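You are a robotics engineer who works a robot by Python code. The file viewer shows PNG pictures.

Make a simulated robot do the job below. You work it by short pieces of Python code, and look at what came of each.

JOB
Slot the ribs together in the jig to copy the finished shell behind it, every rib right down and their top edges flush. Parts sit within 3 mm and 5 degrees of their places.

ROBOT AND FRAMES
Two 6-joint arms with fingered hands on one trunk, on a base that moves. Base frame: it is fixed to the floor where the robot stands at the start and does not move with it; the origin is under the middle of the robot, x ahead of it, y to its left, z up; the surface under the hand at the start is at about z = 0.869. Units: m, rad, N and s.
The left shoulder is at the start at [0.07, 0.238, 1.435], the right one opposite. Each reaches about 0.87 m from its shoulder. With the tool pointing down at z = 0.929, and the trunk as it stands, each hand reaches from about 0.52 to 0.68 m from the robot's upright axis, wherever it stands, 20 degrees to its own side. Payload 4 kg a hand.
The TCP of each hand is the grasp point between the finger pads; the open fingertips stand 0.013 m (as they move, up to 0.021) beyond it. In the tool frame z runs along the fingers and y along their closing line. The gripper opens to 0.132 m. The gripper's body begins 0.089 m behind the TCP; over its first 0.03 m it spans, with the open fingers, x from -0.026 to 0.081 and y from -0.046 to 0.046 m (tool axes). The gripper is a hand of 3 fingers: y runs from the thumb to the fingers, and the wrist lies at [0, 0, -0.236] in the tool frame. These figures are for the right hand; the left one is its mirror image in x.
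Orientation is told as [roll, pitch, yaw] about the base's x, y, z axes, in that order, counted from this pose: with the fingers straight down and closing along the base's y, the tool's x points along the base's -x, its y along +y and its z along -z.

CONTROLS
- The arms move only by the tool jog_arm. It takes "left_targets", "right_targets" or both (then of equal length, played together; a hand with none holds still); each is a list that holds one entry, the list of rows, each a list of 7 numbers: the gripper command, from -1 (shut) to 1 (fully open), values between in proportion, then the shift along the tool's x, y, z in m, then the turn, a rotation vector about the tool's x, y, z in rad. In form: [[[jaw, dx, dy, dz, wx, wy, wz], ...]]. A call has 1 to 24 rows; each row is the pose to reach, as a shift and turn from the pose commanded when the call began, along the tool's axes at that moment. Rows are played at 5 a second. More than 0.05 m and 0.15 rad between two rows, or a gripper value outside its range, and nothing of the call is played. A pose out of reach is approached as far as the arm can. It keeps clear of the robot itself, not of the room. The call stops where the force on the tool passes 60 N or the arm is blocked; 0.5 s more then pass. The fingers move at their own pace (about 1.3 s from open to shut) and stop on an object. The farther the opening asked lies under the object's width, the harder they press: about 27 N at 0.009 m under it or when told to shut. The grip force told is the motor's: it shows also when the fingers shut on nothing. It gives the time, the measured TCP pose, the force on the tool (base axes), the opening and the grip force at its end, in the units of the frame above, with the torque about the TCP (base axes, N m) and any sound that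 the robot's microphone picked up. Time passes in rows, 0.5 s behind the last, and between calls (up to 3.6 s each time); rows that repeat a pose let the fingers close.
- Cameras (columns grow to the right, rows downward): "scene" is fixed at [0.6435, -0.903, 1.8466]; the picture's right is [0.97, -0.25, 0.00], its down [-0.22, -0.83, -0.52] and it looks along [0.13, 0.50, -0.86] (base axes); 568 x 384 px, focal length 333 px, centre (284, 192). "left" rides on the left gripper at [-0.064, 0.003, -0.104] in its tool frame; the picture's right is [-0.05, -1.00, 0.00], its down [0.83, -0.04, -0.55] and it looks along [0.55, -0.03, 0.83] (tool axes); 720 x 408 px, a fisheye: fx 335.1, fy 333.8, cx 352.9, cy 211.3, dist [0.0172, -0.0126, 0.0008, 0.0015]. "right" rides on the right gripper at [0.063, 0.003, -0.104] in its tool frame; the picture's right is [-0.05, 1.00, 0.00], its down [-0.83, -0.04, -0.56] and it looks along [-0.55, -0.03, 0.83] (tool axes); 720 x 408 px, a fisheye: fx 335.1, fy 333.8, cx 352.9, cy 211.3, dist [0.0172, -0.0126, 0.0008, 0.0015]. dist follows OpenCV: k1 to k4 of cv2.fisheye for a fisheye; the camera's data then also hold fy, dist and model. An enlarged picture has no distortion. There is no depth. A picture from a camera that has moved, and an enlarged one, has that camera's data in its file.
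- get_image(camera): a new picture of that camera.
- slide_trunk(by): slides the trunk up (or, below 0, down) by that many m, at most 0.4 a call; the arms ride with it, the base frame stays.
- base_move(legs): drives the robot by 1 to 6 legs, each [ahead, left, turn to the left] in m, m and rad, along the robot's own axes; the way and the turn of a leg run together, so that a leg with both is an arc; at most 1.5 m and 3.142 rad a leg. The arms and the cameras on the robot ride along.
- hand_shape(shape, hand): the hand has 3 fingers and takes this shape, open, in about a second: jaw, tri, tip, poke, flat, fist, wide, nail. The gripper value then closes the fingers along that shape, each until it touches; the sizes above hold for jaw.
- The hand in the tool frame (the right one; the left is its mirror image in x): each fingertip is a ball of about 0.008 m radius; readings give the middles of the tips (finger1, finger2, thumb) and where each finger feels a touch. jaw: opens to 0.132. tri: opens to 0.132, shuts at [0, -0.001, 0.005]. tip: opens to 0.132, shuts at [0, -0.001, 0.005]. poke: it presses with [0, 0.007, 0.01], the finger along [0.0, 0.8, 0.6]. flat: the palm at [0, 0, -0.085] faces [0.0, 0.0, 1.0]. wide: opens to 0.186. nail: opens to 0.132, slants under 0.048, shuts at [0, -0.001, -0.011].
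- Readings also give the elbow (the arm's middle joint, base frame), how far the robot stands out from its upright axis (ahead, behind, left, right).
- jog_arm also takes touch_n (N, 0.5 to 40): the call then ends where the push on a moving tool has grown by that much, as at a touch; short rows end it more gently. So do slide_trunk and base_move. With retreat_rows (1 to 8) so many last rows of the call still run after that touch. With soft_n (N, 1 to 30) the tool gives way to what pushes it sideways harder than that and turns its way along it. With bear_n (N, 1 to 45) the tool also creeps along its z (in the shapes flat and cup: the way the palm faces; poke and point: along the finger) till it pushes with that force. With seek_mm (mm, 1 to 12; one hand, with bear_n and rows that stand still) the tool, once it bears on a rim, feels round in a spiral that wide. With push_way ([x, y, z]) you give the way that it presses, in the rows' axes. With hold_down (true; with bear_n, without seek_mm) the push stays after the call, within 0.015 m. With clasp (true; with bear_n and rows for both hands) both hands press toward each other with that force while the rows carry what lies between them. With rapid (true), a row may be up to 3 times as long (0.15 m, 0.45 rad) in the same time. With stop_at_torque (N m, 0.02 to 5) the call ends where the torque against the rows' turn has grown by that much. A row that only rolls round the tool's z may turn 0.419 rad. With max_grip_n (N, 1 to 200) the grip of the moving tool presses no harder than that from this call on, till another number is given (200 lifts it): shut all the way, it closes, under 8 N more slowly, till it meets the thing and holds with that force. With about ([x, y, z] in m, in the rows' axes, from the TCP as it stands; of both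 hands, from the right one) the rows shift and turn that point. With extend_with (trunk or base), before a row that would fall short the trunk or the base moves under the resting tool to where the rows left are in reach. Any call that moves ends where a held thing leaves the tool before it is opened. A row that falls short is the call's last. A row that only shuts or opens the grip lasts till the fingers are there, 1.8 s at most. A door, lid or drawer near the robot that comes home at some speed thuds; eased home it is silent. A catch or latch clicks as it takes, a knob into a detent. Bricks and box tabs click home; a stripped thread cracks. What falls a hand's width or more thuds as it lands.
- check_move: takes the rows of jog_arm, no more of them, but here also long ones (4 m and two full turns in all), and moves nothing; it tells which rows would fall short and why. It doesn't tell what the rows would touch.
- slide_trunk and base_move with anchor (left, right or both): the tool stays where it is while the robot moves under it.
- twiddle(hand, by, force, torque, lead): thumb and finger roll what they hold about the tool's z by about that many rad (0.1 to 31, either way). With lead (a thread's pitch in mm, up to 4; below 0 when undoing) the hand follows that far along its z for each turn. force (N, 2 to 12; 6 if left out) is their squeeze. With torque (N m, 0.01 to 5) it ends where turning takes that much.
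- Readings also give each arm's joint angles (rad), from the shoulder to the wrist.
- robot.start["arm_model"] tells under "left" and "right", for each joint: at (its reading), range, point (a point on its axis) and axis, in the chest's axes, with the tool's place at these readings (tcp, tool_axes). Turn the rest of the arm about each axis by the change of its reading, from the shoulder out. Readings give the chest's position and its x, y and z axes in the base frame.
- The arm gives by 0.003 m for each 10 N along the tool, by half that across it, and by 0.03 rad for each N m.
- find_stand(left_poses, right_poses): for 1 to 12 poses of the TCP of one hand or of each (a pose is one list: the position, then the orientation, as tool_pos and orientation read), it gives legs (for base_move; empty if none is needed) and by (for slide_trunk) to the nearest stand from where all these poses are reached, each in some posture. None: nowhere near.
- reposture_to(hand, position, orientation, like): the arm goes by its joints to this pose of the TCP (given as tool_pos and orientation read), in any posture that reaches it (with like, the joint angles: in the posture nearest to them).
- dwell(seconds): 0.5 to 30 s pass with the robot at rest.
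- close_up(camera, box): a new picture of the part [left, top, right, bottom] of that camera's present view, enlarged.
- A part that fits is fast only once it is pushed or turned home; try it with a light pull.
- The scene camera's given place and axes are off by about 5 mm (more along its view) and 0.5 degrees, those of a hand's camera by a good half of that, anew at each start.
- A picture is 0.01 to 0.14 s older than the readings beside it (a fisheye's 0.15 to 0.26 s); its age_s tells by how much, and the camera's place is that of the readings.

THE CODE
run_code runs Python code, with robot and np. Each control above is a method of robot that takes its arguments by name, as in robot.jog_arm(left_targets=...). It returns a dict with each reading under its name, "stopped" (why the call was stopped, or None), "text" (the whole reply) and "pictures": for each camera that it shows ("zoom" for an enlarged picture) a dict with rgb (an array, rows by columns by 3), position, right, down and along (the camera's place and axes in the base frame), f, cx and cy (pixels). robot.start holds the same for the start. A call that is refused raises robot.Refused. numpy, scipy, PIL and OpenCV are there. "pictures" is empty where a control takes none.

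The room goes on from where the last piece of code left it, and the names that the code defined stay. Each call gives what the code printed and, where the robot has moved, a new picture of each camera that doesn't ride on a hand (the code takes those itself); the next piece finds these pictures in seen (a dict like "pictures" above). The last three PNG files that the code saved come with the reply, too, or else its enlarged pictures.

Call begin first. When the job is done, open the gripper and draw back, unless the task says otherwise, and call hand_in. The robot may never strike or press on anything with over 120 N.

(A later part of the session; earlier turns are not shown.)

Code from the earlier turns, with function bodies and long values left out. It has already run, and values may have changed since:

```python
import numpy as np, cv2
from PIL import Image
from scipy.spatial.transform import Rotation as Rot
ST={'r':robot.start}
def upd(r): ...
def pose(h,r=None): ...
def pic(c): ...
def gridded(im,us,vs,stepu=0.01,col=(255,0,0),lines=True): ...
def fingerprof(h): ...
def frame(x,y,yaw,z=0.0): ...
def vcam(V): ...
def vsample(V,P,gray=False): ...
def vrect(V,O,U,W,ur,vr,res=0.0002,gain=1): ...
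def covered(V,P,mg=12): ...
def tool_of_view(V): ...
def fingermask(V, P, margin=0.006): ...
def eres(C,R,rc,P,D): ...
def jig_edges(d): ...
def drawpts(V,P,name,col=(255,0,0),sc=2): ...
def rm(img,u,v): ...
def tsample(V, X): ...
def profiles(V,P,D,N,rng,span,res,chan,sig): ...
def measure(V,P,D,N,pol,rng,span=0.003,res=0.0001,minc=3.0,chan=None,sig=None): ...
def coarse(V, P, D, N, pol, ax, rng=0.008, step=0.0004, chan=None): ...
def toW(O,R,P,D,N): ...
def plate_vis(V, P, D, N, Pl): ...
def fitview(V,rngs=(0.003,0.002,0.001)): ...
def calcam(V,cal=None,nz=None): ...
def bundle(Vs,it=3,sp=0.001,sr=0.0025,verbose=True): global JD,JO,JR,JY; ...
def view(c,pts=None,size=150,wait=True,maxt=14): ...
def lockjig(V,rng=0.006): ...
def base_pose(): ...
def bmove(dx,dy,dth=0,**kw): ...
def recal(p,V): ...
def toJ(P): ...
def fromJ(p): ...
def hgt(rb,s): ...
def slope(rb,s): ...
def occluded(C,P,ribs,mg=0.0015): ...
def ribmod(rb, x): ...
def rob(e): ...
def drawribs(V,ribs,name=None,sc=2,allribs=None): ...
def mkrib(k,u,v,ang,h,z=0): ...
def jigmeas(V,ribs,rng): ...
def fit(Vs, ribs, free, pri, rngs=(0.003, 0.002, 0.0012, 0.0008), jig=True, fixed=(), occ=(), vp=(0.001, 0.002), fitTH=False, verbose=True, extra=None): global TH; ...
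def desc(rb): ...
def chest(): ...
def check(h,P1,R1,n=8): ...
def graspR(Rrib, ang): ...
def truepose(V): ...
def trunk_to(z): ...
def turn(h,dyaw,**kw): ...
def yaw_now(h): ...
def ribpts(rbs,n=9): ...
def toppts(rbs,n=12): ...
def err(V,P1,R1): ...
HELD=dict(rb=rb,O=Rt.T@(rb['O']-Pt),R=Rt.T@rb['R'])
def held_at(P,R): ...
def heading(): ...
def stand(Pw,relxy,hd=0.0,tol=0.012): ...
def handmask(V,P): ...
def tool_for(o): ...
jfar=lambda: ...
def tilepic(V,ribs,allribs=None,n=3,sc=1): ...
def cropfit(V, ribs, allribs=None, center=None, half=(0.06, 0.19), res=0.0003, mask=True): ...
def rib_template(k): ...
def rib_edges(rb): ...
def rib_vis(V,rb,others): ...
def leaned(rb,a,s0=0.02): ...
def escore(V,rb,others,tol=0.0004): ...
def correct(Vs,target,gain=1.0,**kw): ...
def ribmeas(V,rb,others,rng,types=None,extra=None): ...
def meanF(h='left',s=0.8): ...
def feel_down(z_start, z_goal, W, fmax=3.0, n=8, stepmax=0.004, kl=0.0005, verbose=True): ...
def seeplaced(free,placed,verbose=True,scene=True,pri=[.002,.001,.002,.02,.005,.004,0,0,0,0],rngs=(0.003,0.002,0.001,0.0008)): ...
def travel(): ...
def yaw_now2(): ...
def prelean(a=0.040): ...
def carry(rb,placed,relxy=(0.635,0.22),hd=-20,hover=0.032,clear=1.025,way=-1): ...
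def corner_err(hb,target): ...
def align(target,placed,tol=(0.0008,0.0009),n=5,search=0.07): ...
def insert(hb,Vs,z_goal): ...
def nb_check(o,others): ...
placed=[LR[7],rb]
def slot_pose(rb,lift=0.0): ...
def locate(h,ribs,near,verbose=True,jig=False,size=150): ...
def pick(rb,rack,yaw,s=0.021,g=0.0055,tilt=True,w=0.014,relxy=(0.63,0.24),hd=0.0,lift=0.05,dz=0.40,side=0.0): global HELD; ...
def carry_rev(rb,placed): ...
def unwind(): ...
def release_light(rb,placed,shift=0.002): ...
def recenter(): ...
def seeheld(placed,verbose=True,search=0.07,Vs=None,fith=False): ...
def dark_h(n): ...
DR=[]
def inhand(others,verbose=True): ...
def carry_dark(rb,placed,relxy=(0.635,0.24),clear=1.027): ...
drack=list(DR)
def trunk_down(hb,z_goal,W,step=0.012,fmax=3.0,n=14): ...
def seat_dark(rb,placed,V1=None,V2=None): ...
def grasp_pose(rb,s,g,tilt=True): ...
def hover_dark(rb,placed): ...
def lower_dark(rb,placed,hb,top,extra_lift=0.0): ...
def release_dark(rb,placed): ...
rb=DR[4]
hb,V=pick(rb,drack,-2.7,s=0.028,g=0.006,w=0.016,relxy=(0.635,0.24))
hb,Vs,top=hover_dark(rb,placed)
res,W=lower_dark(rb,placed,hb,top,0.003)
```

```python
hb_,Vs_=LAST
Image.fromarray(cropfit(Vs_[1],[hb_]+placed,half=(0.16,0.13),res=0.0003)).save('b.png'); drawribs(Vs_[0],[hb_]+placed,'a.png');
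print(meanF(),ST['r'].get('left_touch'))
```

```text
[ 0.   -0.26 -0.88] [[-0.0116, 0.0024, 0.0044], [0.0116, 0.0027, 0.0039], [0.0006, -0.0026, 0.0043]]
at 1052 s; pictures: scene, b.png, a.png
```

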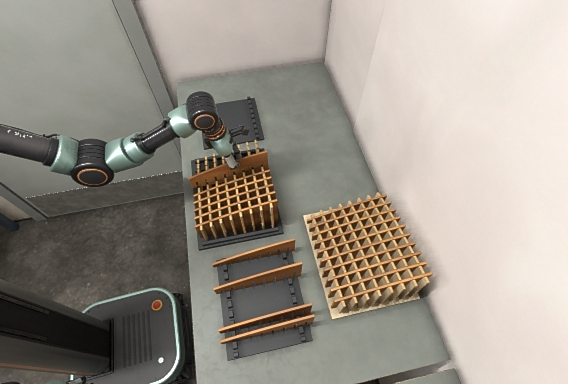

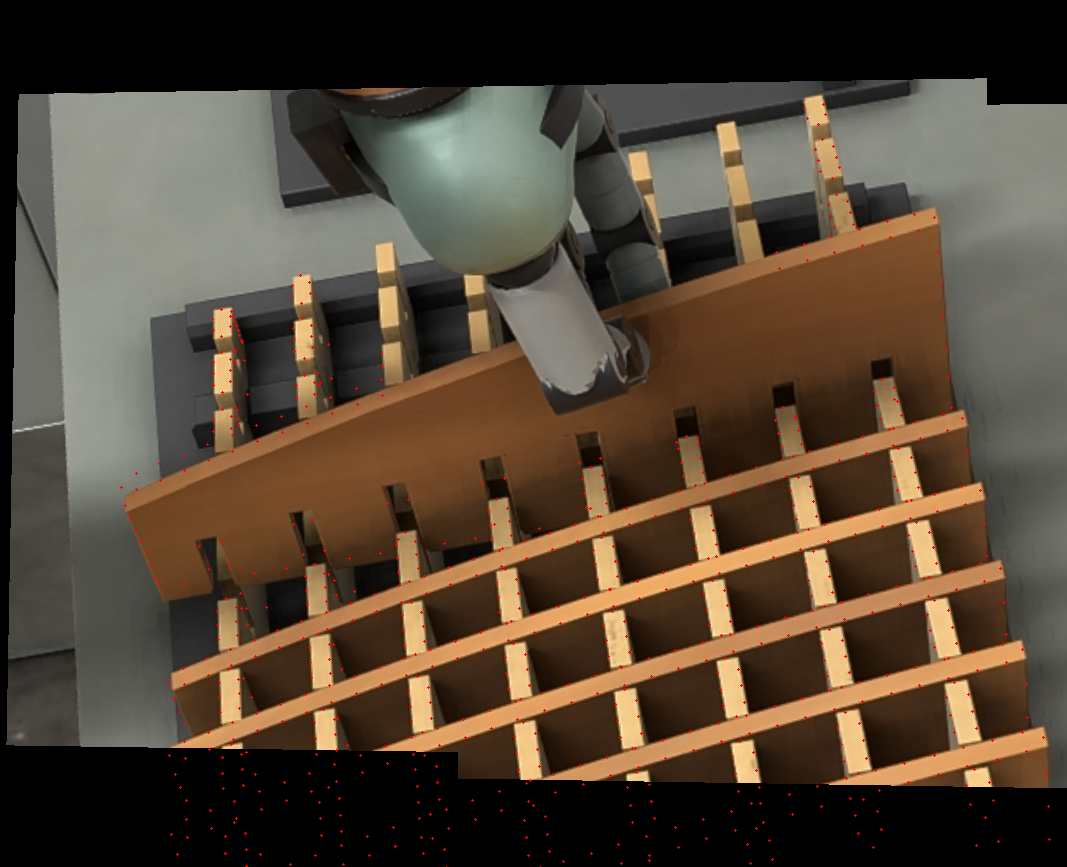

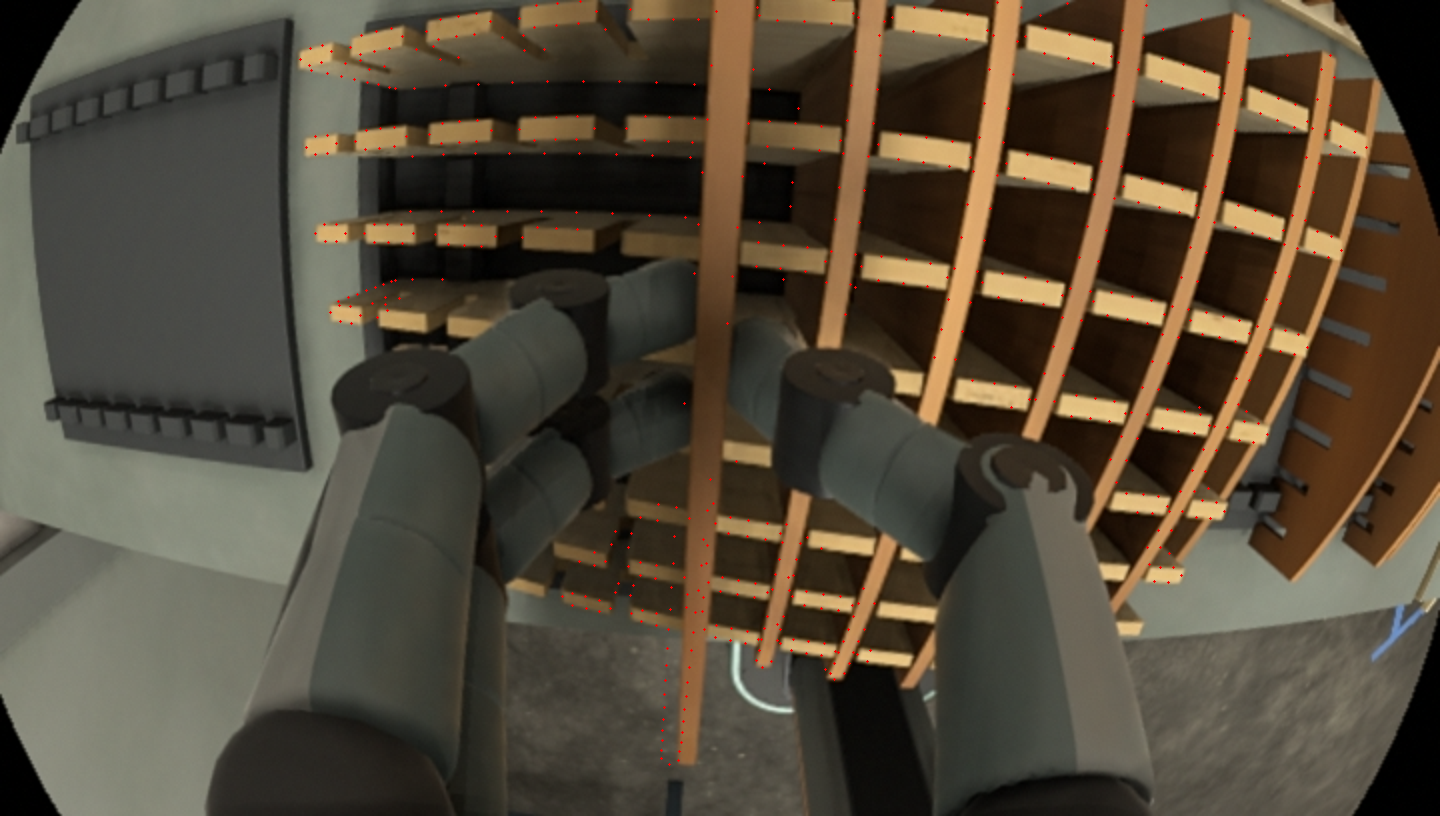

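```python
def yawed(rb,a,dt=0.0):
    s0=HELD.get('s',0.02); o=dict(rb); ax=rb['R']@np.array([-slope(rb,s0),0,1]); ax/=np.linalg.norm(ax); c=rb['O']+rb['R']@np.array([s0,0,hgt(rb,s0)])
    Q=Rot.from_rotvec(ax*a).as_matrix(); o['R']=Q@rb['R']; o['O']=c+Q@(rb['O']-c)+rb['R'][:,1]*dt; return o
def yawsearch(V,hb):
    P,D,N=rib_edges(hb); E=rib_template(hb['k']); k=rib_vis(V,hb,[])&(E[:,4]==0)
    ss,n,g,ok=profiles(V,P[k],D[k],N[k],0.008,0.003,0.0002,(0.7,0.3,0),0.0003); sc=np.sqrt(np.abs(g[ok])); n=n[ok]; P0=P[k][ok]; best=(-1,0,0)
    for a in np.arange(-0.04,0.0401,0.002):
        for dt in np.arange(-0.0016,0.00161,0.0004):
            d=((rib_edges(yawed(hb,a,dt))[0][k][ok]-P0)*n).sum(1); j=np.clip(np.round((d-ss[0])/0.0002).astype(int),0,len(ss)-1)
            s=sc[np.arange(len(j)),j].mean()
            if s>best[0]: best=(s,a,dt)
    return yawed(hb,best[1],best[2])
def seeheld(placed,verbose=True,search=0.07,Vs=None,fith=False):
    hb=held_at(*pose('left'))
    if Vs is None:
        V1=view('left',np.vstack([toppts([hb]),jfar()]),maxt=7); Vs=[V1,view('scene',np.vstack([ribpts([hb])]),wait=False)]
    V1=Vs[0]; V1['nz']=np.zeros(6); V1['C'],V1['R']=calcam(V1); H0=(HELD['O'].copy(),HELD['R'].copy())
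    recenter()
    hb=yawsearch(V1,held_at(*truepose(V1)))
    fit([V1],[hb],[hb],[.002,.001,.002,0,.01,.005,0,0,0,0],jig=False,rngs=(0.0015,0.001,0.0008),verbose=False,vp=(1e-6,1e-6))
    P,R=truepose(V1); HELD['O']=R.T@(hb['O']-P); HELD['R']=R.T@hb['R']
    fit([V1],placed+[hb],[],np.zeros((0,10)),fixed=placed,rngs=(0.004,0.003,0.002,0.0012,0.0008),verbose=False,vp=(0.0015,0.003))
    hb=held_at(*truepose(V1))
    aa=np.arange(-search,search+1e-9,0.004); sc=np.array([escore(Vs[1],leaned(hb,a),placed) for a in aa])
    hb=leaned(hb,aa[sc.argmax()])
    X,sd=fit(Vs,placed+[hb],[hb],[.002,.002,.002,.015,.01,.01,0.001 if fith else 0,0,0,0],fixed=placed,rngs=(0.0015,0.001,0.0008),extra=handmask,verbose=verbose,vp=(0.0015,0.003))
    P,R=truepose(V1); HELD['O']=R.T@(hb['O']-P); HELD['R']=R.T@hb['R']
    q=[ribmeas(V,hb,placed,0.001,extra=handmask) for V in Vs]; nn=[len(a[0]) for a in q]; md=[np.median(np.abs(a[2]))*1000 for a in q]
    ch=H0[1].T@(HELD['O']-H0[0])*1000,Rot.from_matrix(H0[1].T@HELD['R']).as_rotvec()*1000
    good=nn[0]>=30 and md[0]<0.15 and md[1]<0.28 and np.abs(V1['nz'][:3]).max()<0.004
    if verbose or not good:
        print('lean search %.3f score %.2f median %.2f'%(aa[sc.argmax()],sc.max(),np.median(sc))); print(desc(hb))
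        print('change in hand',np.round(ch[0],1),np.round(ch[1],1),'n',nn,'med',np.round(md,2),'nz',np.round(V1['nz']*1000,1))
    globals()['LAST']=(hb,Vs)
    assert good,'doubtful fit'
    return hb,Vs
hb,Vs=seeheld(placed,search=0.03); print(np.round(corner_err(hb,slot_pose(rb))*1000,1))
Image.fromarray(cropfit(Vs[1],[hb]+placed,half=(0.16,0.13),res=0.0003)).save('b.png')
```

```text
left nz [-0.7  1.6 -0.3 -3.8  0.1 -1.5] n [49] med 0.05 lock 544 0.09
scene nz [0. 0. 0. 0. 0. 0.] n [78] med 0.13 lock 0 None
lean search 0.030 score 3.60 median 2.83
uvz [ 0.5 15.5 63.9] yaw 0.57 lean 0.24 pitch 0.14 h [90.2 32.5 -7.   0. ] ends [ 50.7 115.7]
change in hand [ 0.4 -0.5 -0.6] [19.1  4.7 36.4] n [49, 77] med [0.05 0.12] nz [-0.7  1.6 -0.3 -3.8  0.1 -1.5]
[[ 0.5 -0.9 62.9]
 [ 0.4 -1.1 62.9]
 [ 0.5  1.6 63.5]
 [ 0.2  1.1 63.5]]
at 1052 s; pictures: scene, b.png
```

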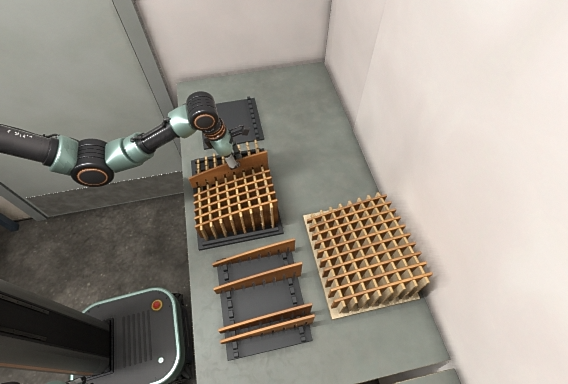

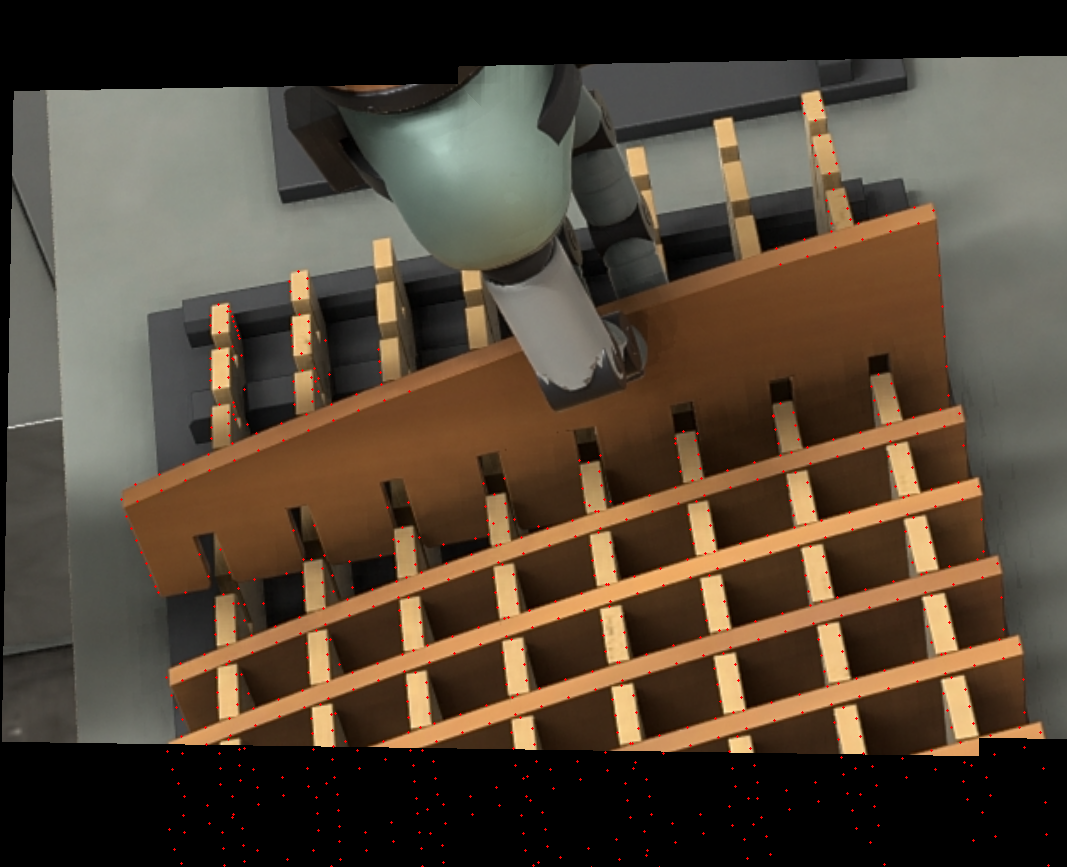

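```python
def finish_dark(rb,placed,hb,Vs,W,extra_lift=0.003):
    e=corner_err(hb,slot_pose(rb))
    for it in range(4):
        mid=(e[[0,2]]+e[[1,3]])/2
        if np.abs(e[[0,2],0]).max()<0.0009 and np.abs(mid[:,1]).max()<0.0009: break
        correct(Vs,slot_pose(rb,toJ(hb['O'])[2]-0.0007),0.6); hb,Vs=seeheld(placed,search=0.016,verbose=False); e=corner_err(hb,slot_pose(rb)); print(np.round(e*1000,1).tolist())
    res=trunk_down(hb,HELD['g']+0.0105+extra_lift,W,step=0.014,fmax=3.0); print(res,ST['r'].get('left_touch'))
    return res,W
def lower_dark(rb,placed,hb,top,extra_lift=0.003):
    z=toJ(hb['O'])[2]; W=-meanF(s=2.0)[2]
    r=upd(robot.slide_trunk(by=float(top/2+0.007-z),touch_n=3)); F=meanF()+[0,0,W]; print('phase 1',r['stopped'],np.round(F,1))
    hb,Vs=seeheld(placed,search=0.016,verbose=False); e=corner_err(hb,slot_pose(rb)); print(np.round(e*1000,1).tolist())
    assert not r['stopped']
    return finish_dark(rb,placed,hb,Vs,W,extra_lift)
res,W=finish_dark(rb,placed,hb,Vs,0.9)
if res[1]<0.024: release_dark(rb,placed)
```

```text
[[-0.5, -0.1, 62.2], [-0.7, -0.4, 62.2], [-0.5, 0.4, 62.9], [-0.8, -0.4, 62.9]]
 z 48.0 F [0.2 0.1 0.4] T [0.01, -0.03, 0.02] 
 z 33.4 F [-0.3  0.1 -0. ] T [-0.01, 0.01, 0.01] 
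 z 19.7 F [-0.1 -0.2  0.1] T [0.0, -0.01, 0.0] 
('goal', np.float64(0.019732343995923607)) [[-0.0119, 0.0035, 0.005], [0.0123, 0.0033, 0.0036], [0.0, -0.0024, 0.0041]]
opened 0.0116 0.0 None []
left nz [-0.7  1.9 -0.5 -2.3 -1.2 -1. ] n [72] med 0.02 lock 957 0.08
scene nz [0. 0. 0. 0. 0. 0.] n [67] med 0.1 lock 0 None
5 uvz [-0.2 15.2  1.1] yaw -0.03 lean -0.04 pitch 0.14 h [90.2 32.5 -7.   0. ] ends [ 50.7 115.7] sd z 0.13
at 1068 s; pictures: scene, b.png
```

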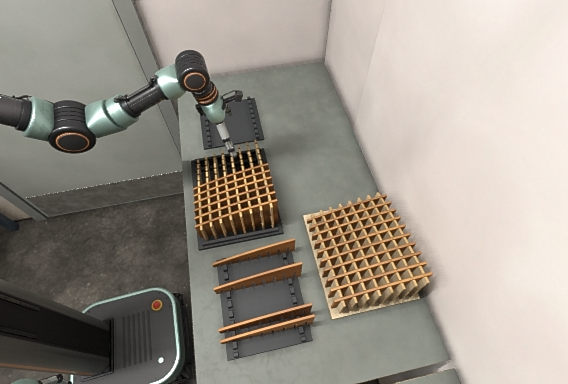

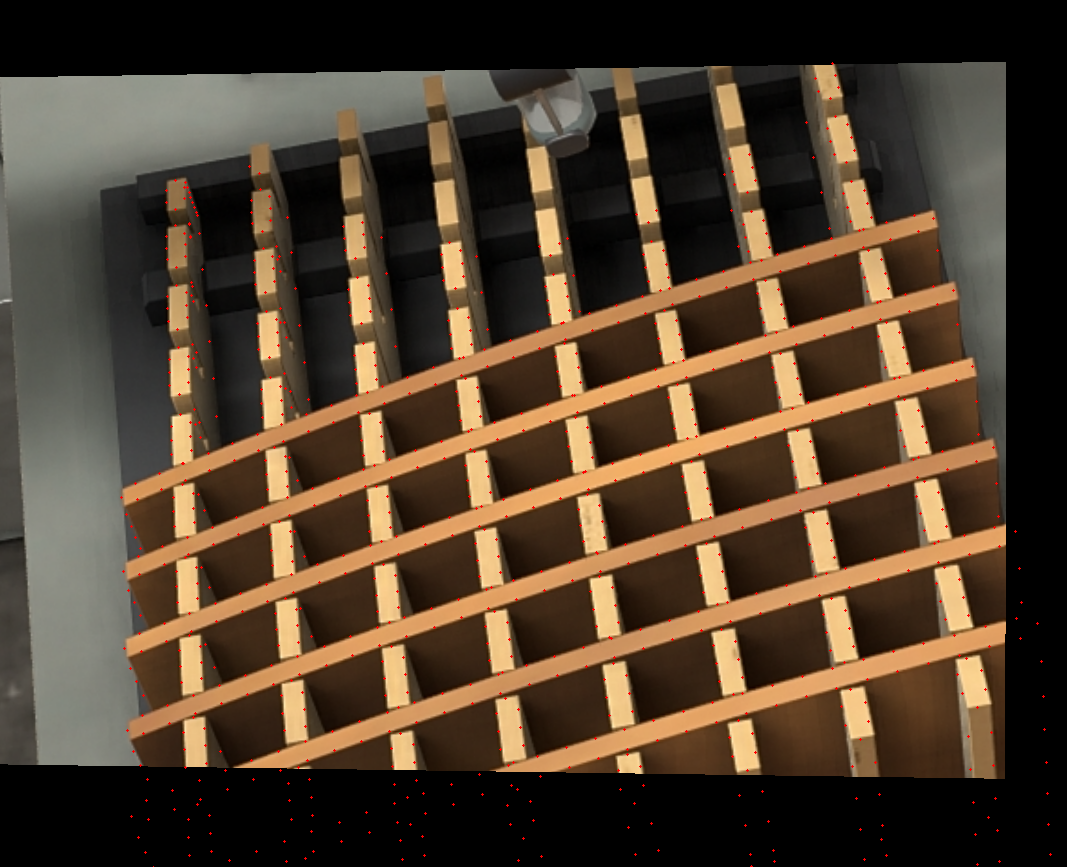

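```python
rb=DR[6]
hb,V=pick(rb,drack,-2.7,s=0.028,g=0.006,w=0.016,relxy=(0.635,0.24))
assert HELD['g']>0.0035
hb,Vs,top=hover_dark(rb,placed)
res,W=lower_dark(rb,placed,hb,top,0.003)
if res[1]<0.024: release_dark(rb,placed)
```

```text
base [0.0291, -0.8542, 0.009] chest [0.0346, -0.8567, 1.4912] stop None
left nz [ 0.   1.1  0.1 -1.3  0.6 -1.1] n [] med None lock 154 0.07
hover err [ 1.2 -0.8  1.1] [-0.6  1.9  2.8]
left nz [-0.1  0.2  1.1  0.3 -0.7 -0.8] n [] med None lock 163 0.07
grasp err [ 0.2 -0.2 -0.5] [-2.1  5.2  2.5] None
grip 0.0009 26.8 [[-0.0117, 0.003, 0.0053], [0.0115, 0.0022, 0.005], [0.0002, -0.0028, 0.004]] [-0.37, 0.19, 0.41]
lifted 0.001 26.7 [[-0.012, 0.0034, 0.0041], [0.0108, 0.0034, 0.0049], [0.0, -0.0025, 0.0037]] [ 0.08  0.11 -0.88]
left nz [-0.  0.  0.  0.  0. -0.] n [41] med 0.06 lock 0 None
in hand: s 28.2 depth 4.1 side 1.2 moved [ 1.2 -2.  -1.3  0.  -6.8  5.5] sd [1.5 0.1 1.2 0.  8.2 0.9]
base [0.0228, -0.4871, 0.006] chest [0.0206, -0.4908, 1.491] stop None
joints [0.635, -0.021, 0.0, 1.379, -0.047, -1.78, 1.506]
left nz [ 1.   0.1  0.8 -4.1 -1.2 -0.6] n [45] med 0.03 lock 641 0.09
scene nz [0. 0. 0. 0. 0. 0.] n [101] med 0.12 lock 0 None
lean search 0.006 score 3.48 median 2.89
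uvz [ -1.5  46.7 118.7] yaw -0.10 lean 0.17 pitch 1.00 h [83.3 32.5 -7.   0. ] ends [ 43.9 108.8]
change in hand [-1.4  2.1  0. ] [  3.5 -15.6  -2.6] n [45, 101] med [0.03 0.13] nz [ 1.   0.1  0.8 -4.1 -1.2 -0.6]
left nz [-0.6  1.4  0.6 -2.  -0.2  2. ] n [45] med 0.02 lock 646 0.09
scene nz [0. 0. 0. 0. 0. 0.] n [102] med 0.13 lock 0 None
lean search 0.008 score 2.58 median 2.26
uvz [ -0.3  45.7 114.8] yaw -0.09 lean -0.01 pitch 0.38 h [83.3 32.5 -7.   0. ] ends [ 43.9 108.8]
change in hand [ 1.5 -0.6  0.1] [ 3.4 -7.4 -0.6] n [45, 102] med [0.02 0.11] nz [-0.6  1.4  0.6 -2.  -0.2  2. ]
 foot errors (s,t,z) low end [-0.3  0.8 -0.4] tall end [-0.3  0.4  1.3] top t [0.8 0.4]
phase 1 None [-0.1  0.4  0.2]
[[0.1, 0.5, 58.4], [-0.2, 0.4, 58.4], [0.1, 0.2, 60.1], [-0.7, -0.1, 60.1]]
 z 44.6 F [ 0.1 -0.4  0.3] T [0.01, 0.02, 0.0] 
 z 31.0 F [ 0.1 -0.1  0.3] T [0.03, -0.04, 0.03] 
 z 17.7 F [-0.1 -0.1  0.3] T [0.02, -0.02, 0.02] 
('goal', np.float64(0.01772760640744253)) [[-0.0121, 0.0022, 0.0047], [0.0109, 0.0035, 0.0055], [0.0, -0.003, 0.0046]]
opened 0.01 0.0 None []
left nz [ 0.3  2.2  0.5 -2.2 -1.7 -0.6] n [74] med 0.02 lock 1023 0.11
scene nz [0. 0. 0. 0. 0. 0.] n [69] med 0.12 lock 0 None
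4 uvz [-0.2 45.3  1.1] yaw -0.00 lean -0.03 pitch 0.17 h [83.3 32.5 -7.   0. ] ends [ 43.9 108.8] sd z 0.13
at 1120 s; pictures: scene, b.png
```

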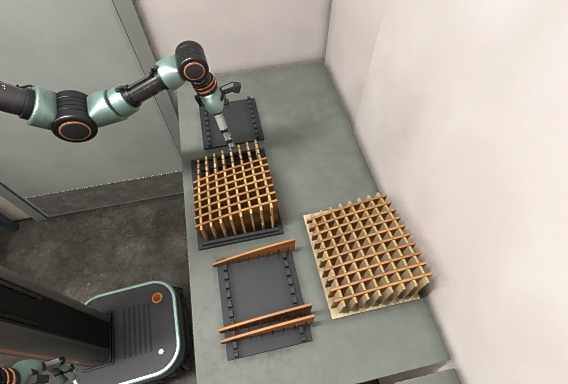

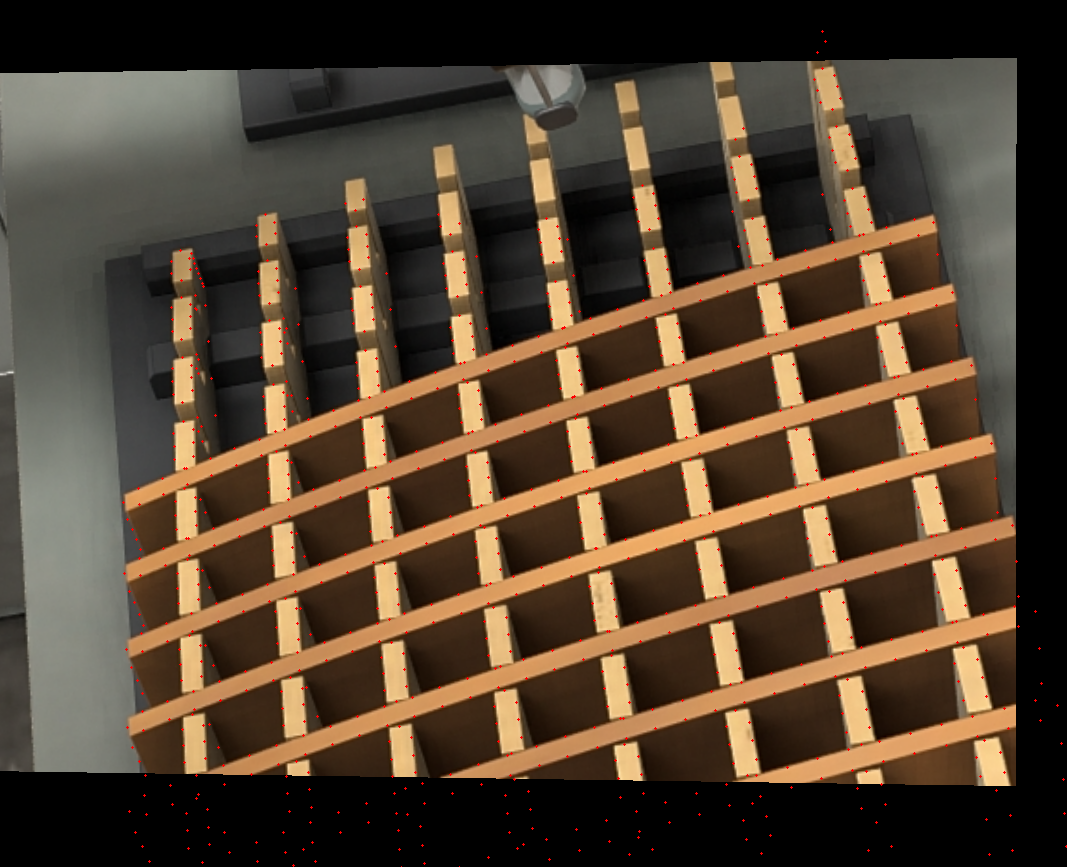

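```python
rb=DR[2]
hb,V=pick(rb,drack,-2.7,s=0.028,g=0.0058,w=0.013,side=0.001,relxy=(0.635,0.24))
drawribs(V,[hb]+drack,'a.png',sc=1)
assert HELD['g']>0.0035
hb,Vs,top=hover_dark(rb,placed)
res,W=lower_dark(rb,placed,hb,top,0.003)
if res[1]<0.024: release_dark(rb,placed)
```

```text
base [0.0297, -0.9571, 0.01] chest [0.0297, -0.9574, 1.4909] stop None
left nz [-0.1  2.1  0.1  1.2  2.8  0.3] n [] med None lock 178 0.05
hover err [-0.9 -1.8 -0.7] [-0.3 -3.4  0.3]
hover err [-1.2  1.  -0.7] [ 0.4 -2.1  0.3]
left nz [ 0.6  0.   0.3 -1.1  1.2 -2.2] n [] med None lock 176 0.09
grasp err [-1.9  0.2  0. ] [ 2.  -1.8  2.7] None
grasp err [ 1.6 -0.3 -1.1] [-0.  -1.3  1.8] None
grasp err [-1.  -2.2 -0. ] [ 0.7 -0.9  2.8] None
grasp err [0.8 1.1 2. ] [-7.5  1.5 -0.7] None
grip 0.0032 26.7 [[-0.012, 0.0031, 0.0049], [0.0121, 0.0028, 0.0054], [-0.0002, -0.0028, 0.0023]] [0.1, 0.24, 0.3]
lifted 0.0032 26.9 [[-0.0117, 0.003, 0.004], [0.0126, 0.0027, 0.0055], [-0.0006, -0.0032, 0.0035]] [ 0.1   0.11 -0.5 ]
left nz [-0.  0.  0.  0.  0. -0.] n [44] med 0.05 lock 0 None
in hand: s 28.4 depth 6.5 side 0.8 moved [ 0.3 -1.5 -0.9  0.  -1.4  0.4] sd [2.  0.1 1.3 0.  9.3 0.9]
base [0.0217, -0.4495, 0.007] chest [0.0235, -0.4511, 1.4899] stop None
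joints [0.642, -0.04, 0.0, 1.375, -0.073, -1.778, 1.515]
left nz [ 0.4 -0.1  0.6 -3.  -0.6 -0.2] n [47] med 0.02 lock 716 0.1
scene nz [0. 0. 0. 0. 0. 0.] n [102] med 0.13 lock 0 None
lean search 0.014 score 4.97 median 3.66
uvz [  2.5  76.  111.3] yaw 0.04 lean -0.02 pitch 0.73 h [75.9 32.5 -7.   0. ] ends [ 36.5 101.4]
change in hand [0.6 1.9 0.5] [ 1.4 -8.2  2.9] n [47, 102] med [0.02 0.13] nz [ 0.4 -0.1  0.6 -3.  -0.6 -0.2]
left nz [ 0.3 -0.1  0.6 -3.  -3.1  0.3] n [45] med 0.02 lock 736 0.1
scene nz [0. 0. 0. 0. 0. 0.] n [101] med 0.1 lock 0 None
lean search 0.000 score 4.96 median 4.73
uvz [ -0.2  74.4 107.5] yaw 0.07 lean -0.43 pitch 0.06 h [75.9 32.5 -7.   0. ] ends [ 36.5 101.4]
change in hand [ 0.4 -0.9 -0.6] [-2.4  2.  -0.7] n [45, 101] med [0.02 0.1 ] nz [ 0.3 -0.1  0.6 -3.  -3.1  0.3]
 foot errors (s,t,z) low end [-0.2 -0.8  0.4] tall end [-0.2 -0.5  0.7] top t [-0.5  0.2]
phase 1 None [-0.3  0.1  0.4]
[[-0.1, -1.0, 55.5], [-0.1, -0.8, 55.5], [-0.1, -0.8, 55.6], [-0.1, -0.1, 55.6]]
[[-0.2, -1.4, 56.0], [-0.1, -1.5, 56.0], [-0.2, 0.6, 55.0], [0.2, 0.3, 55.0]]
[[0.0, -1.4, 56.7], [0.1, -1.6, 56.7], [-0.0, 0.6, 55.7], [0.4, 0.2, 55.7]]
[[-0.6, -0.5, 55.9], [-0.6, -0.3, 55.9], [-0.6, -1.0, 56.0], [-0.6, -0.6, 56.0]]
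 z 39.0 F [ 0.  -0.1  0.3] T [-0.02, 0.01, 0.01] 
 z 26.7 F [-0.1  0.1  0.1] T [-0.04, 0.01, 0.02] 
 z 21.2 F [ 0.2 -0.   0.2] T [-0.02, -0.01, 0.01] 
('goal', np.float64(0.021171635622946994)) [[-0.0121, 0.003, 0.004], [0.0111, 0.0042, 0.0041], [-0.0001, -0.0027, 0.0025]]
opened 0.0107 0.0 None []
left nz [-0.   1.4 -0.3 -3.2 -1.3 -0.5] n [75] med 0.06 lock 981 0.1
scene nz [0. 0. 0. 0. 0. 0.] n [69] med 0.11 lock 0 None
3 uvz [-0.3 74.9  1. ] yaw 0.03 lean -0.03 pitch 0.18 h [75.9 32.5 -7.   0. ] ends [ 36.5 101.4] sd z 0.14
at 1182 s; pictures: scene, a.png, b.png
```

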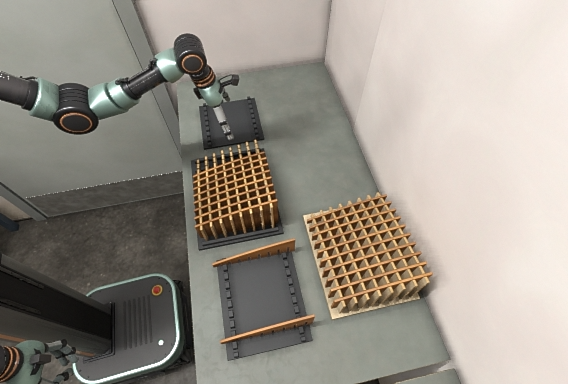

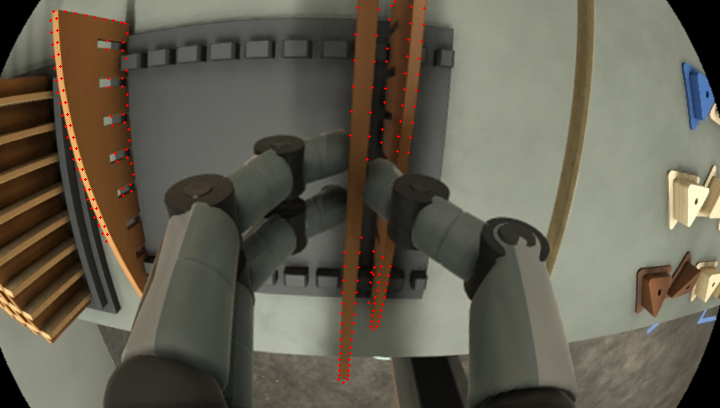

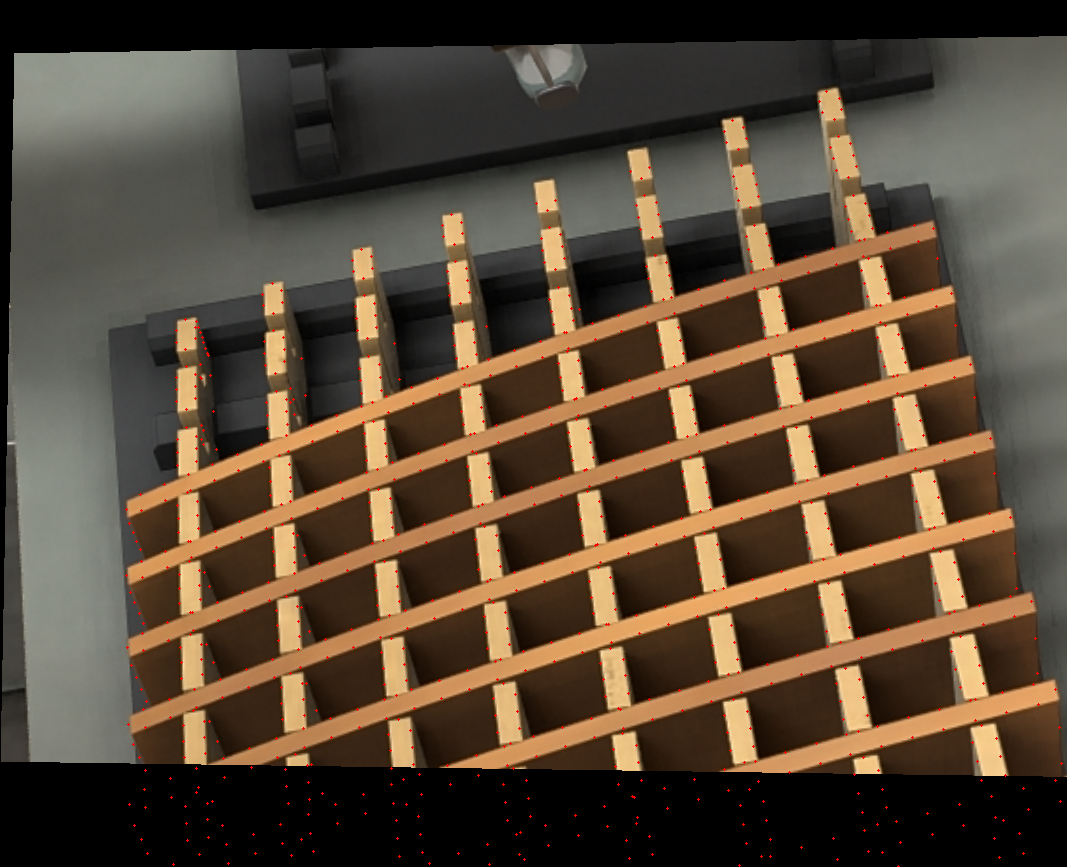

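```python
rb=DR[1]
hb,V=pick(rb,drack,-2.7,s=0.028,g=0.006,w=0.016,relxy=(0.635,0.24))
assert HELD['g']>0.0035
hb,Vs,top=hover_dark(rb,placed)
res,W=lower_dark(rb,placed,hb,top,0.002)
if res[1]<0.023: release_dark(rb,placed)
```

```text
base [0.0279, -0.9816, 0.01] chest [0.0298, -0.9832, 1.4893] stop None
left nz [-0.7  2.2 -0.4  3.1 -0.  -1.5] n [] med None lock 110 0.14
hover err [-0.5 -2.1  1.8] [-8.   0.7  5.8]
hover err [ 0.2  3.1 -0.5] [ 2.3 -2.2  5.7]
hover err [-1.5 -1.3 -0.6] [-0.2 -4.9 -5.6]
left nz [ 0.9  1.8 -1.3  3.1  1.1 -2.1] n [] med None lock 77 0.16
grasp err [-0.1  0.   0.8] [-1.4 -5.7 -3. ] None
grip 0.0027 27.2 [[-0.0114, 0.0035, 0.0051], [0.0124, 0.0043, 0.0036], [-0.0002, -0.0035, 0.0028]] [-0.03, 0.11, 0.12]
lifted 0.0028 26.4 [[-0.0112, 0.0034, 0.0049], [0.0126, 0.0039, 0.0048], [-0.0004, -0.0025, 0.0025]] [-0.12  0.12 -0.51]
left nz [ 0. -0.  0.  0. -0.  0.] n [45] med 0.07 lock 0 None
in hand: s 29.7 depth 5.7 side -0.6 moved [-0.2  0.1 -1.   0.   1.3 -3.6] sd [1.6 0.1 1.2 0.  8.1 0.9]
base [0.0176, -0.4308, 0.016] chest [0.0248, -0.4323, 1.49] stop None
joints [0.649, -0.023, 0.0, 1.363, -0.045, -1.782, 1.522]
left nz [ 1.1  1.8  0.2 -2.5 -1.2 -1.6] n [46] med 0.02 lock 651 0.11
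scene nz [0. 0. 0. 0. 0. 0.] n [102] med 0.11 lock 0 None
lean search 0.038 score 4.12 median 3.51
uvz [  1.  105.7 103.8] yaw 0.51 lean 0.63 pitch -0.21 h [68.  32.5 -7.   0. ] ends [28.6 93.5]
change in hand [-0.1 -1.6  1.7] [19.3  6.7 10.1] n [46, 102] med [0.01 0.12] nz [ 1.1  1.8  0.2 -2.5 -1.2 -1.6]
left nz [ 0.2  0.5  0.3 -2.4 -1.1 -0.8] n [44] med 0.01 lock 773 0.1
scene nz [0. 0. 0. 0. 0. 0.] n [102] med 0.14 lock 0 None
lean search -0.016 score 1.98 median 1.80
uvz [ -0.2 105.   99.5] yaw -0.06 lean -0.08 pitch -0.35 h [68.  32.5 -7.   0. ] ends [28.6 93.5]
change in hand [ 0.4  1.8 -1.4] [-3.6 -4.6 -2.5] n [44, 102] med [0.01 0.13] nz [ 0.2  0.5  0.3 -2.4 -1.1 -0.8]
 foot errors (s,t,z) low end [-0.2  0.   1.3] tall end [-0.2 -0.2 -0.3] top t [ 0.  -0.1]
phase 1 None [-0.2 -0.2  0.1]
[[-0.6, 0.2, 52.8], [-0.4, 0.3, 52.8], [-0.6, 0.1, 51.2], [0.0, 0.2, 51.2]]
 z 36.2 F [0.  0.1 0.3] T [-0.01, -0.01, 0.04] 
 z 24.5 F [ 0.1  0.2 -0.2] T [0.03, 0.01, 0.01] 
 z 17.5 F [ 0.2 -0.  -0.1] T [-0.02, -0.04, -0.01] 
('goal', np.float64(0.01752782425017263)) [[-0.0118, 0.0025, 0.0054], [0.0123, 0.0026, 0.0046], [-0.0003, -0.0033, 0.0041]]
opened 0.0114 0.0 None []
left nz [-0.5  1.7  0.4 -3.1 -1.4 -1.3] n [80] med 0.02 lock 902 0.09
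scene nz [0. 0. 0. 0. 0. 0.] n [69] med 0.11 lock 0 None
2 uvz [  0.5 105.1   0.9] yaw -0.04 lean -0.04 pitch 0.15 h [68.  32.5 -7.   0. ] ends [28.6 93.5] sd z 0.14
at 1237 s; pictures: scene, b.png
```

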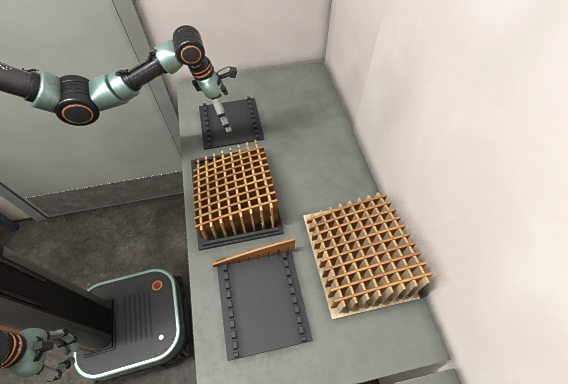

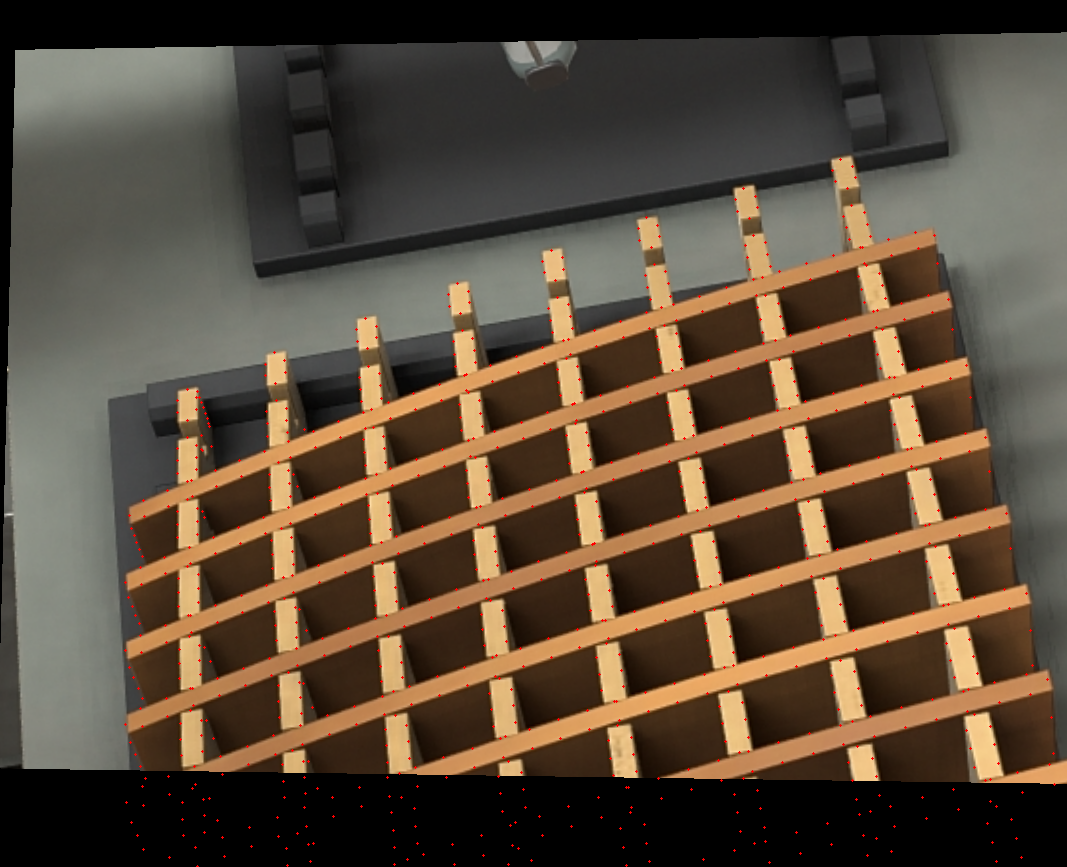

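```python
rb=DR[9]; tmp=drack+placed
hb,V=pick(rb,tmp,-2.7,s=0.028,g=0.0056,w=0.015,relxy=(0.635,0.24)); drack=[]
drawribs(V,[hb]+placed,'a.png',sc=1)
assert HELD['g']>0.0035
hb,Vs,top=hover_dark(rb,placed)
```

```text
base [0.0354, -0.7721, 0.012] chest [0.0379, -0.7763, 1.4901] stop None
left nz [-0.3 -0.2  0.8 -1.2 -2.5 -1.8] n [] med None lock 115 0.08
hover err [-0.2  1.5  0.2] [0.4 4.  1.2]
left nz [ 0.2  0.5 -1.4  4.1  0.8 -2.8] n [] med None lock 79 0.16
grasp err [-0.3 -0.1  1. ] [-5.1 -0.3  0.2] None
grip 0.0017 26.8 [[-0.0113, 0.0037, 0.0048], [0.0123, 0.004, 0.0042], [-0.0001, -0.0024, 0.0033]] [-0.23, 0.11, -0.09]
lifted 0.0017 26.7 [[-0.0125, 0.0043, 0.0045], [0.0126, 0.0038, 0.0035], [0.0, -0.0028, 0.0035]] [ 0.04  0.09 -0.69]
left nz [ 0.  0.  0.  0. -0. -0.] n [40] med 0.07 lock 0 None
in hand: s 30.0 depth 5.3 side -0.5 moved [-0.5 -0.1 -1.3  0.   3.4 -0.2] sd [1.6 0.1 1.3 0.  8.1 0.8]
base [0.0293, -0.3932, -0.002] chest [0.0312, -0.3935, 1.4912] stop None
joints [0.616, -0.021, 0.0, 1.414, -0.054, -1.789, 1.52]
left nz [ 0.2  1.2  0.9 -2.3 -2.1  0.8] n [45] med 0.02 lock 873 0.11
scene nz [0. 0. 0. 0. 0. 0.] n [100] med 0.08 lock 0 None
lean search -0.006 score 5.60 median 4.68
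uvz [  1.1 135.9  95.8] yaw 0.04 lean 0.38 pitch 0.13 h [59.5 32.5 -7.   0. ] ends [20.1 85. ]
change in hand [-0.8 -0.4 -0.3] [9.2 3.7 1.4] n [45, 100] med [0.02 0.08] nz [ 0.2  1.2  0.9 -2.3 -2.1  0.8]
left nz [-1.   0.4 -0.1 -2.2 -1.5 -0.2] n [44] med 0.01 lock 720 0.1
scene nz [-0.  0.  0.  0.  0.  0.] n [100] med 0.09 lock 0 None
lean search 0.024 score 1.72 median 1.30
uvz [  0.  136.3  90.5] yaw 0.18 lean 0.84 pitch 0.13 h [59.5 32.5 -7.   0. ] ends [20.1 85. ]
change in hand [2.6 2.4 0.9] [ 7.8 -0.6  3.4] n [44, 100] med [0.01 0.09] nz [-1.   0.4 -0.1 -2.2 -1.5 -0.2]
 foot errors (s,t,z) low end [ 0.   0.8 -0.3] tall end [0.  1.6 0.2] top t [0.6 0.4]
 foot errors (s,t,z) low end [-0.2 -0.4 -0.1] tall end [-0.2  0.  -0.6] top t [-0.4  0. ]
at 1271 s; pictures: scene, a.png, b.png
```

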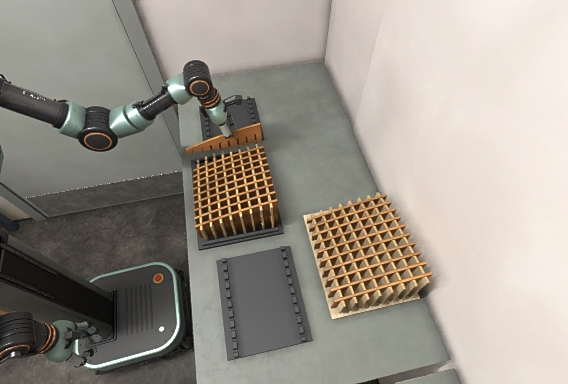

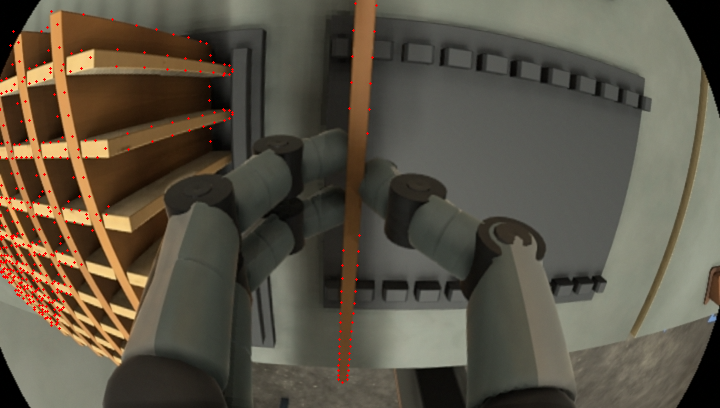

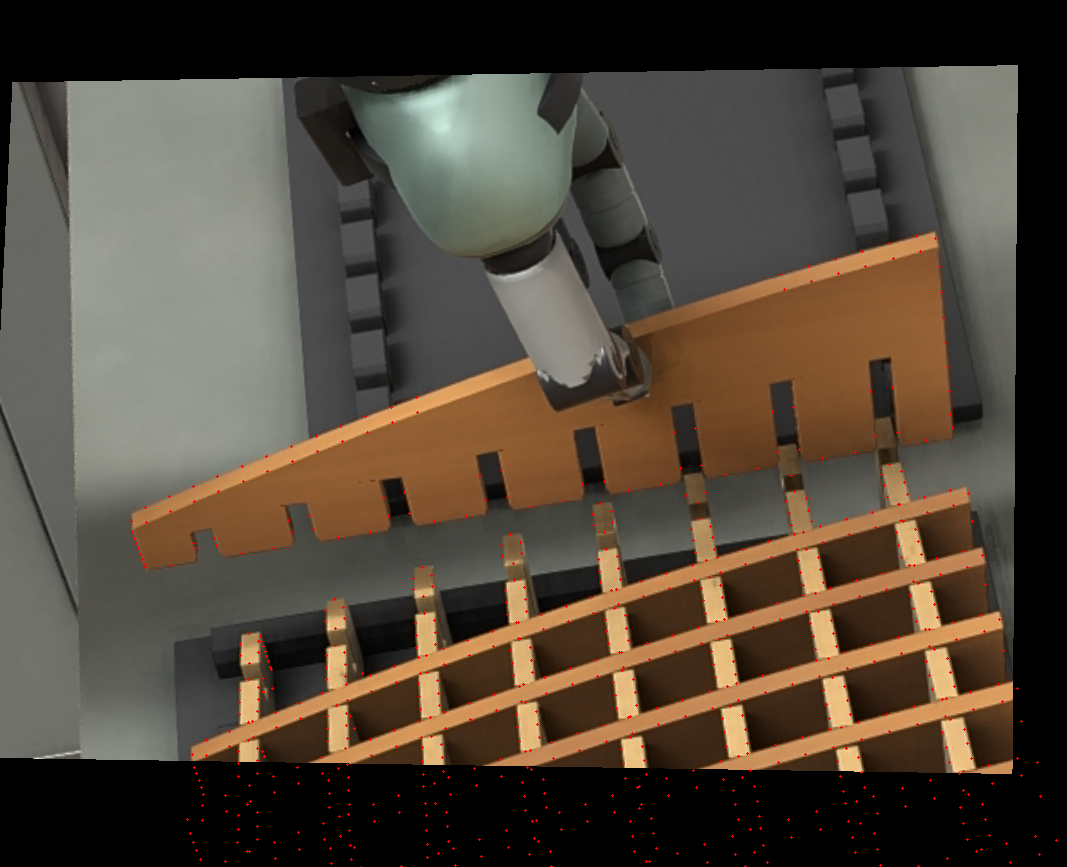

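```python
res,W=lower_dark(rb,placed,hb,top,0.0015)
if res[1]<0.022: release_dark(rb,placed)
```

```text
phase 1 None [ 0.2  0.  -0. ]
[[-1.6, -1.0, 49.1], [-1.3, -1.1, 49.1], [-1.6, 0.9, 45.5], [-0.4, 0.6, 45.5]]
[[-0.8, -0.1, 49.0], [-0.7, -0.1, 49.0], [-0.8, -0.2, 47.1], [-0.2, -0.2, 47.1]]
 z 33.1 F [-0.1 -0.   0.3] T [0.01, 0.03, -0.02] 
 z 18.9 F [ 0.2 -0.1  0.4] T [0.0, 0.01, 0.04] 
 z 18.9 F [-0.1 -0.  -0.6] T [0.05, 0.01, 0.02] 
 z 15.9 F [ 0.1 -0.  -0.2] T [0.02, 0.0, 0.02] 
('goal', np.float64(0.01585480226481506)) [[-0.0125, 0.0026, 0.005], [0.0113, 0.0036, 0.0045], [-0.0003, -0.0026, 0.0037]]
opened 0.01 0.0 None []
left nz [-1.1  1.  -0.3 -1.3 -3.2 -0.8] n [87] med 0.02 lock 938 0.1
scene nz [-0.  0.  0.  0.  0.  0.] n [72] med 0.07 lock 0 None
1 uvz [  0.1 135.1   0.9] yaw -0.07 lean 0.03 pitch 0.08 h [59.5 32.5 -7.   0. ] ends [20.1 85. ] sd z 0.13
at 1295 s; pictures: scene, b.png
```

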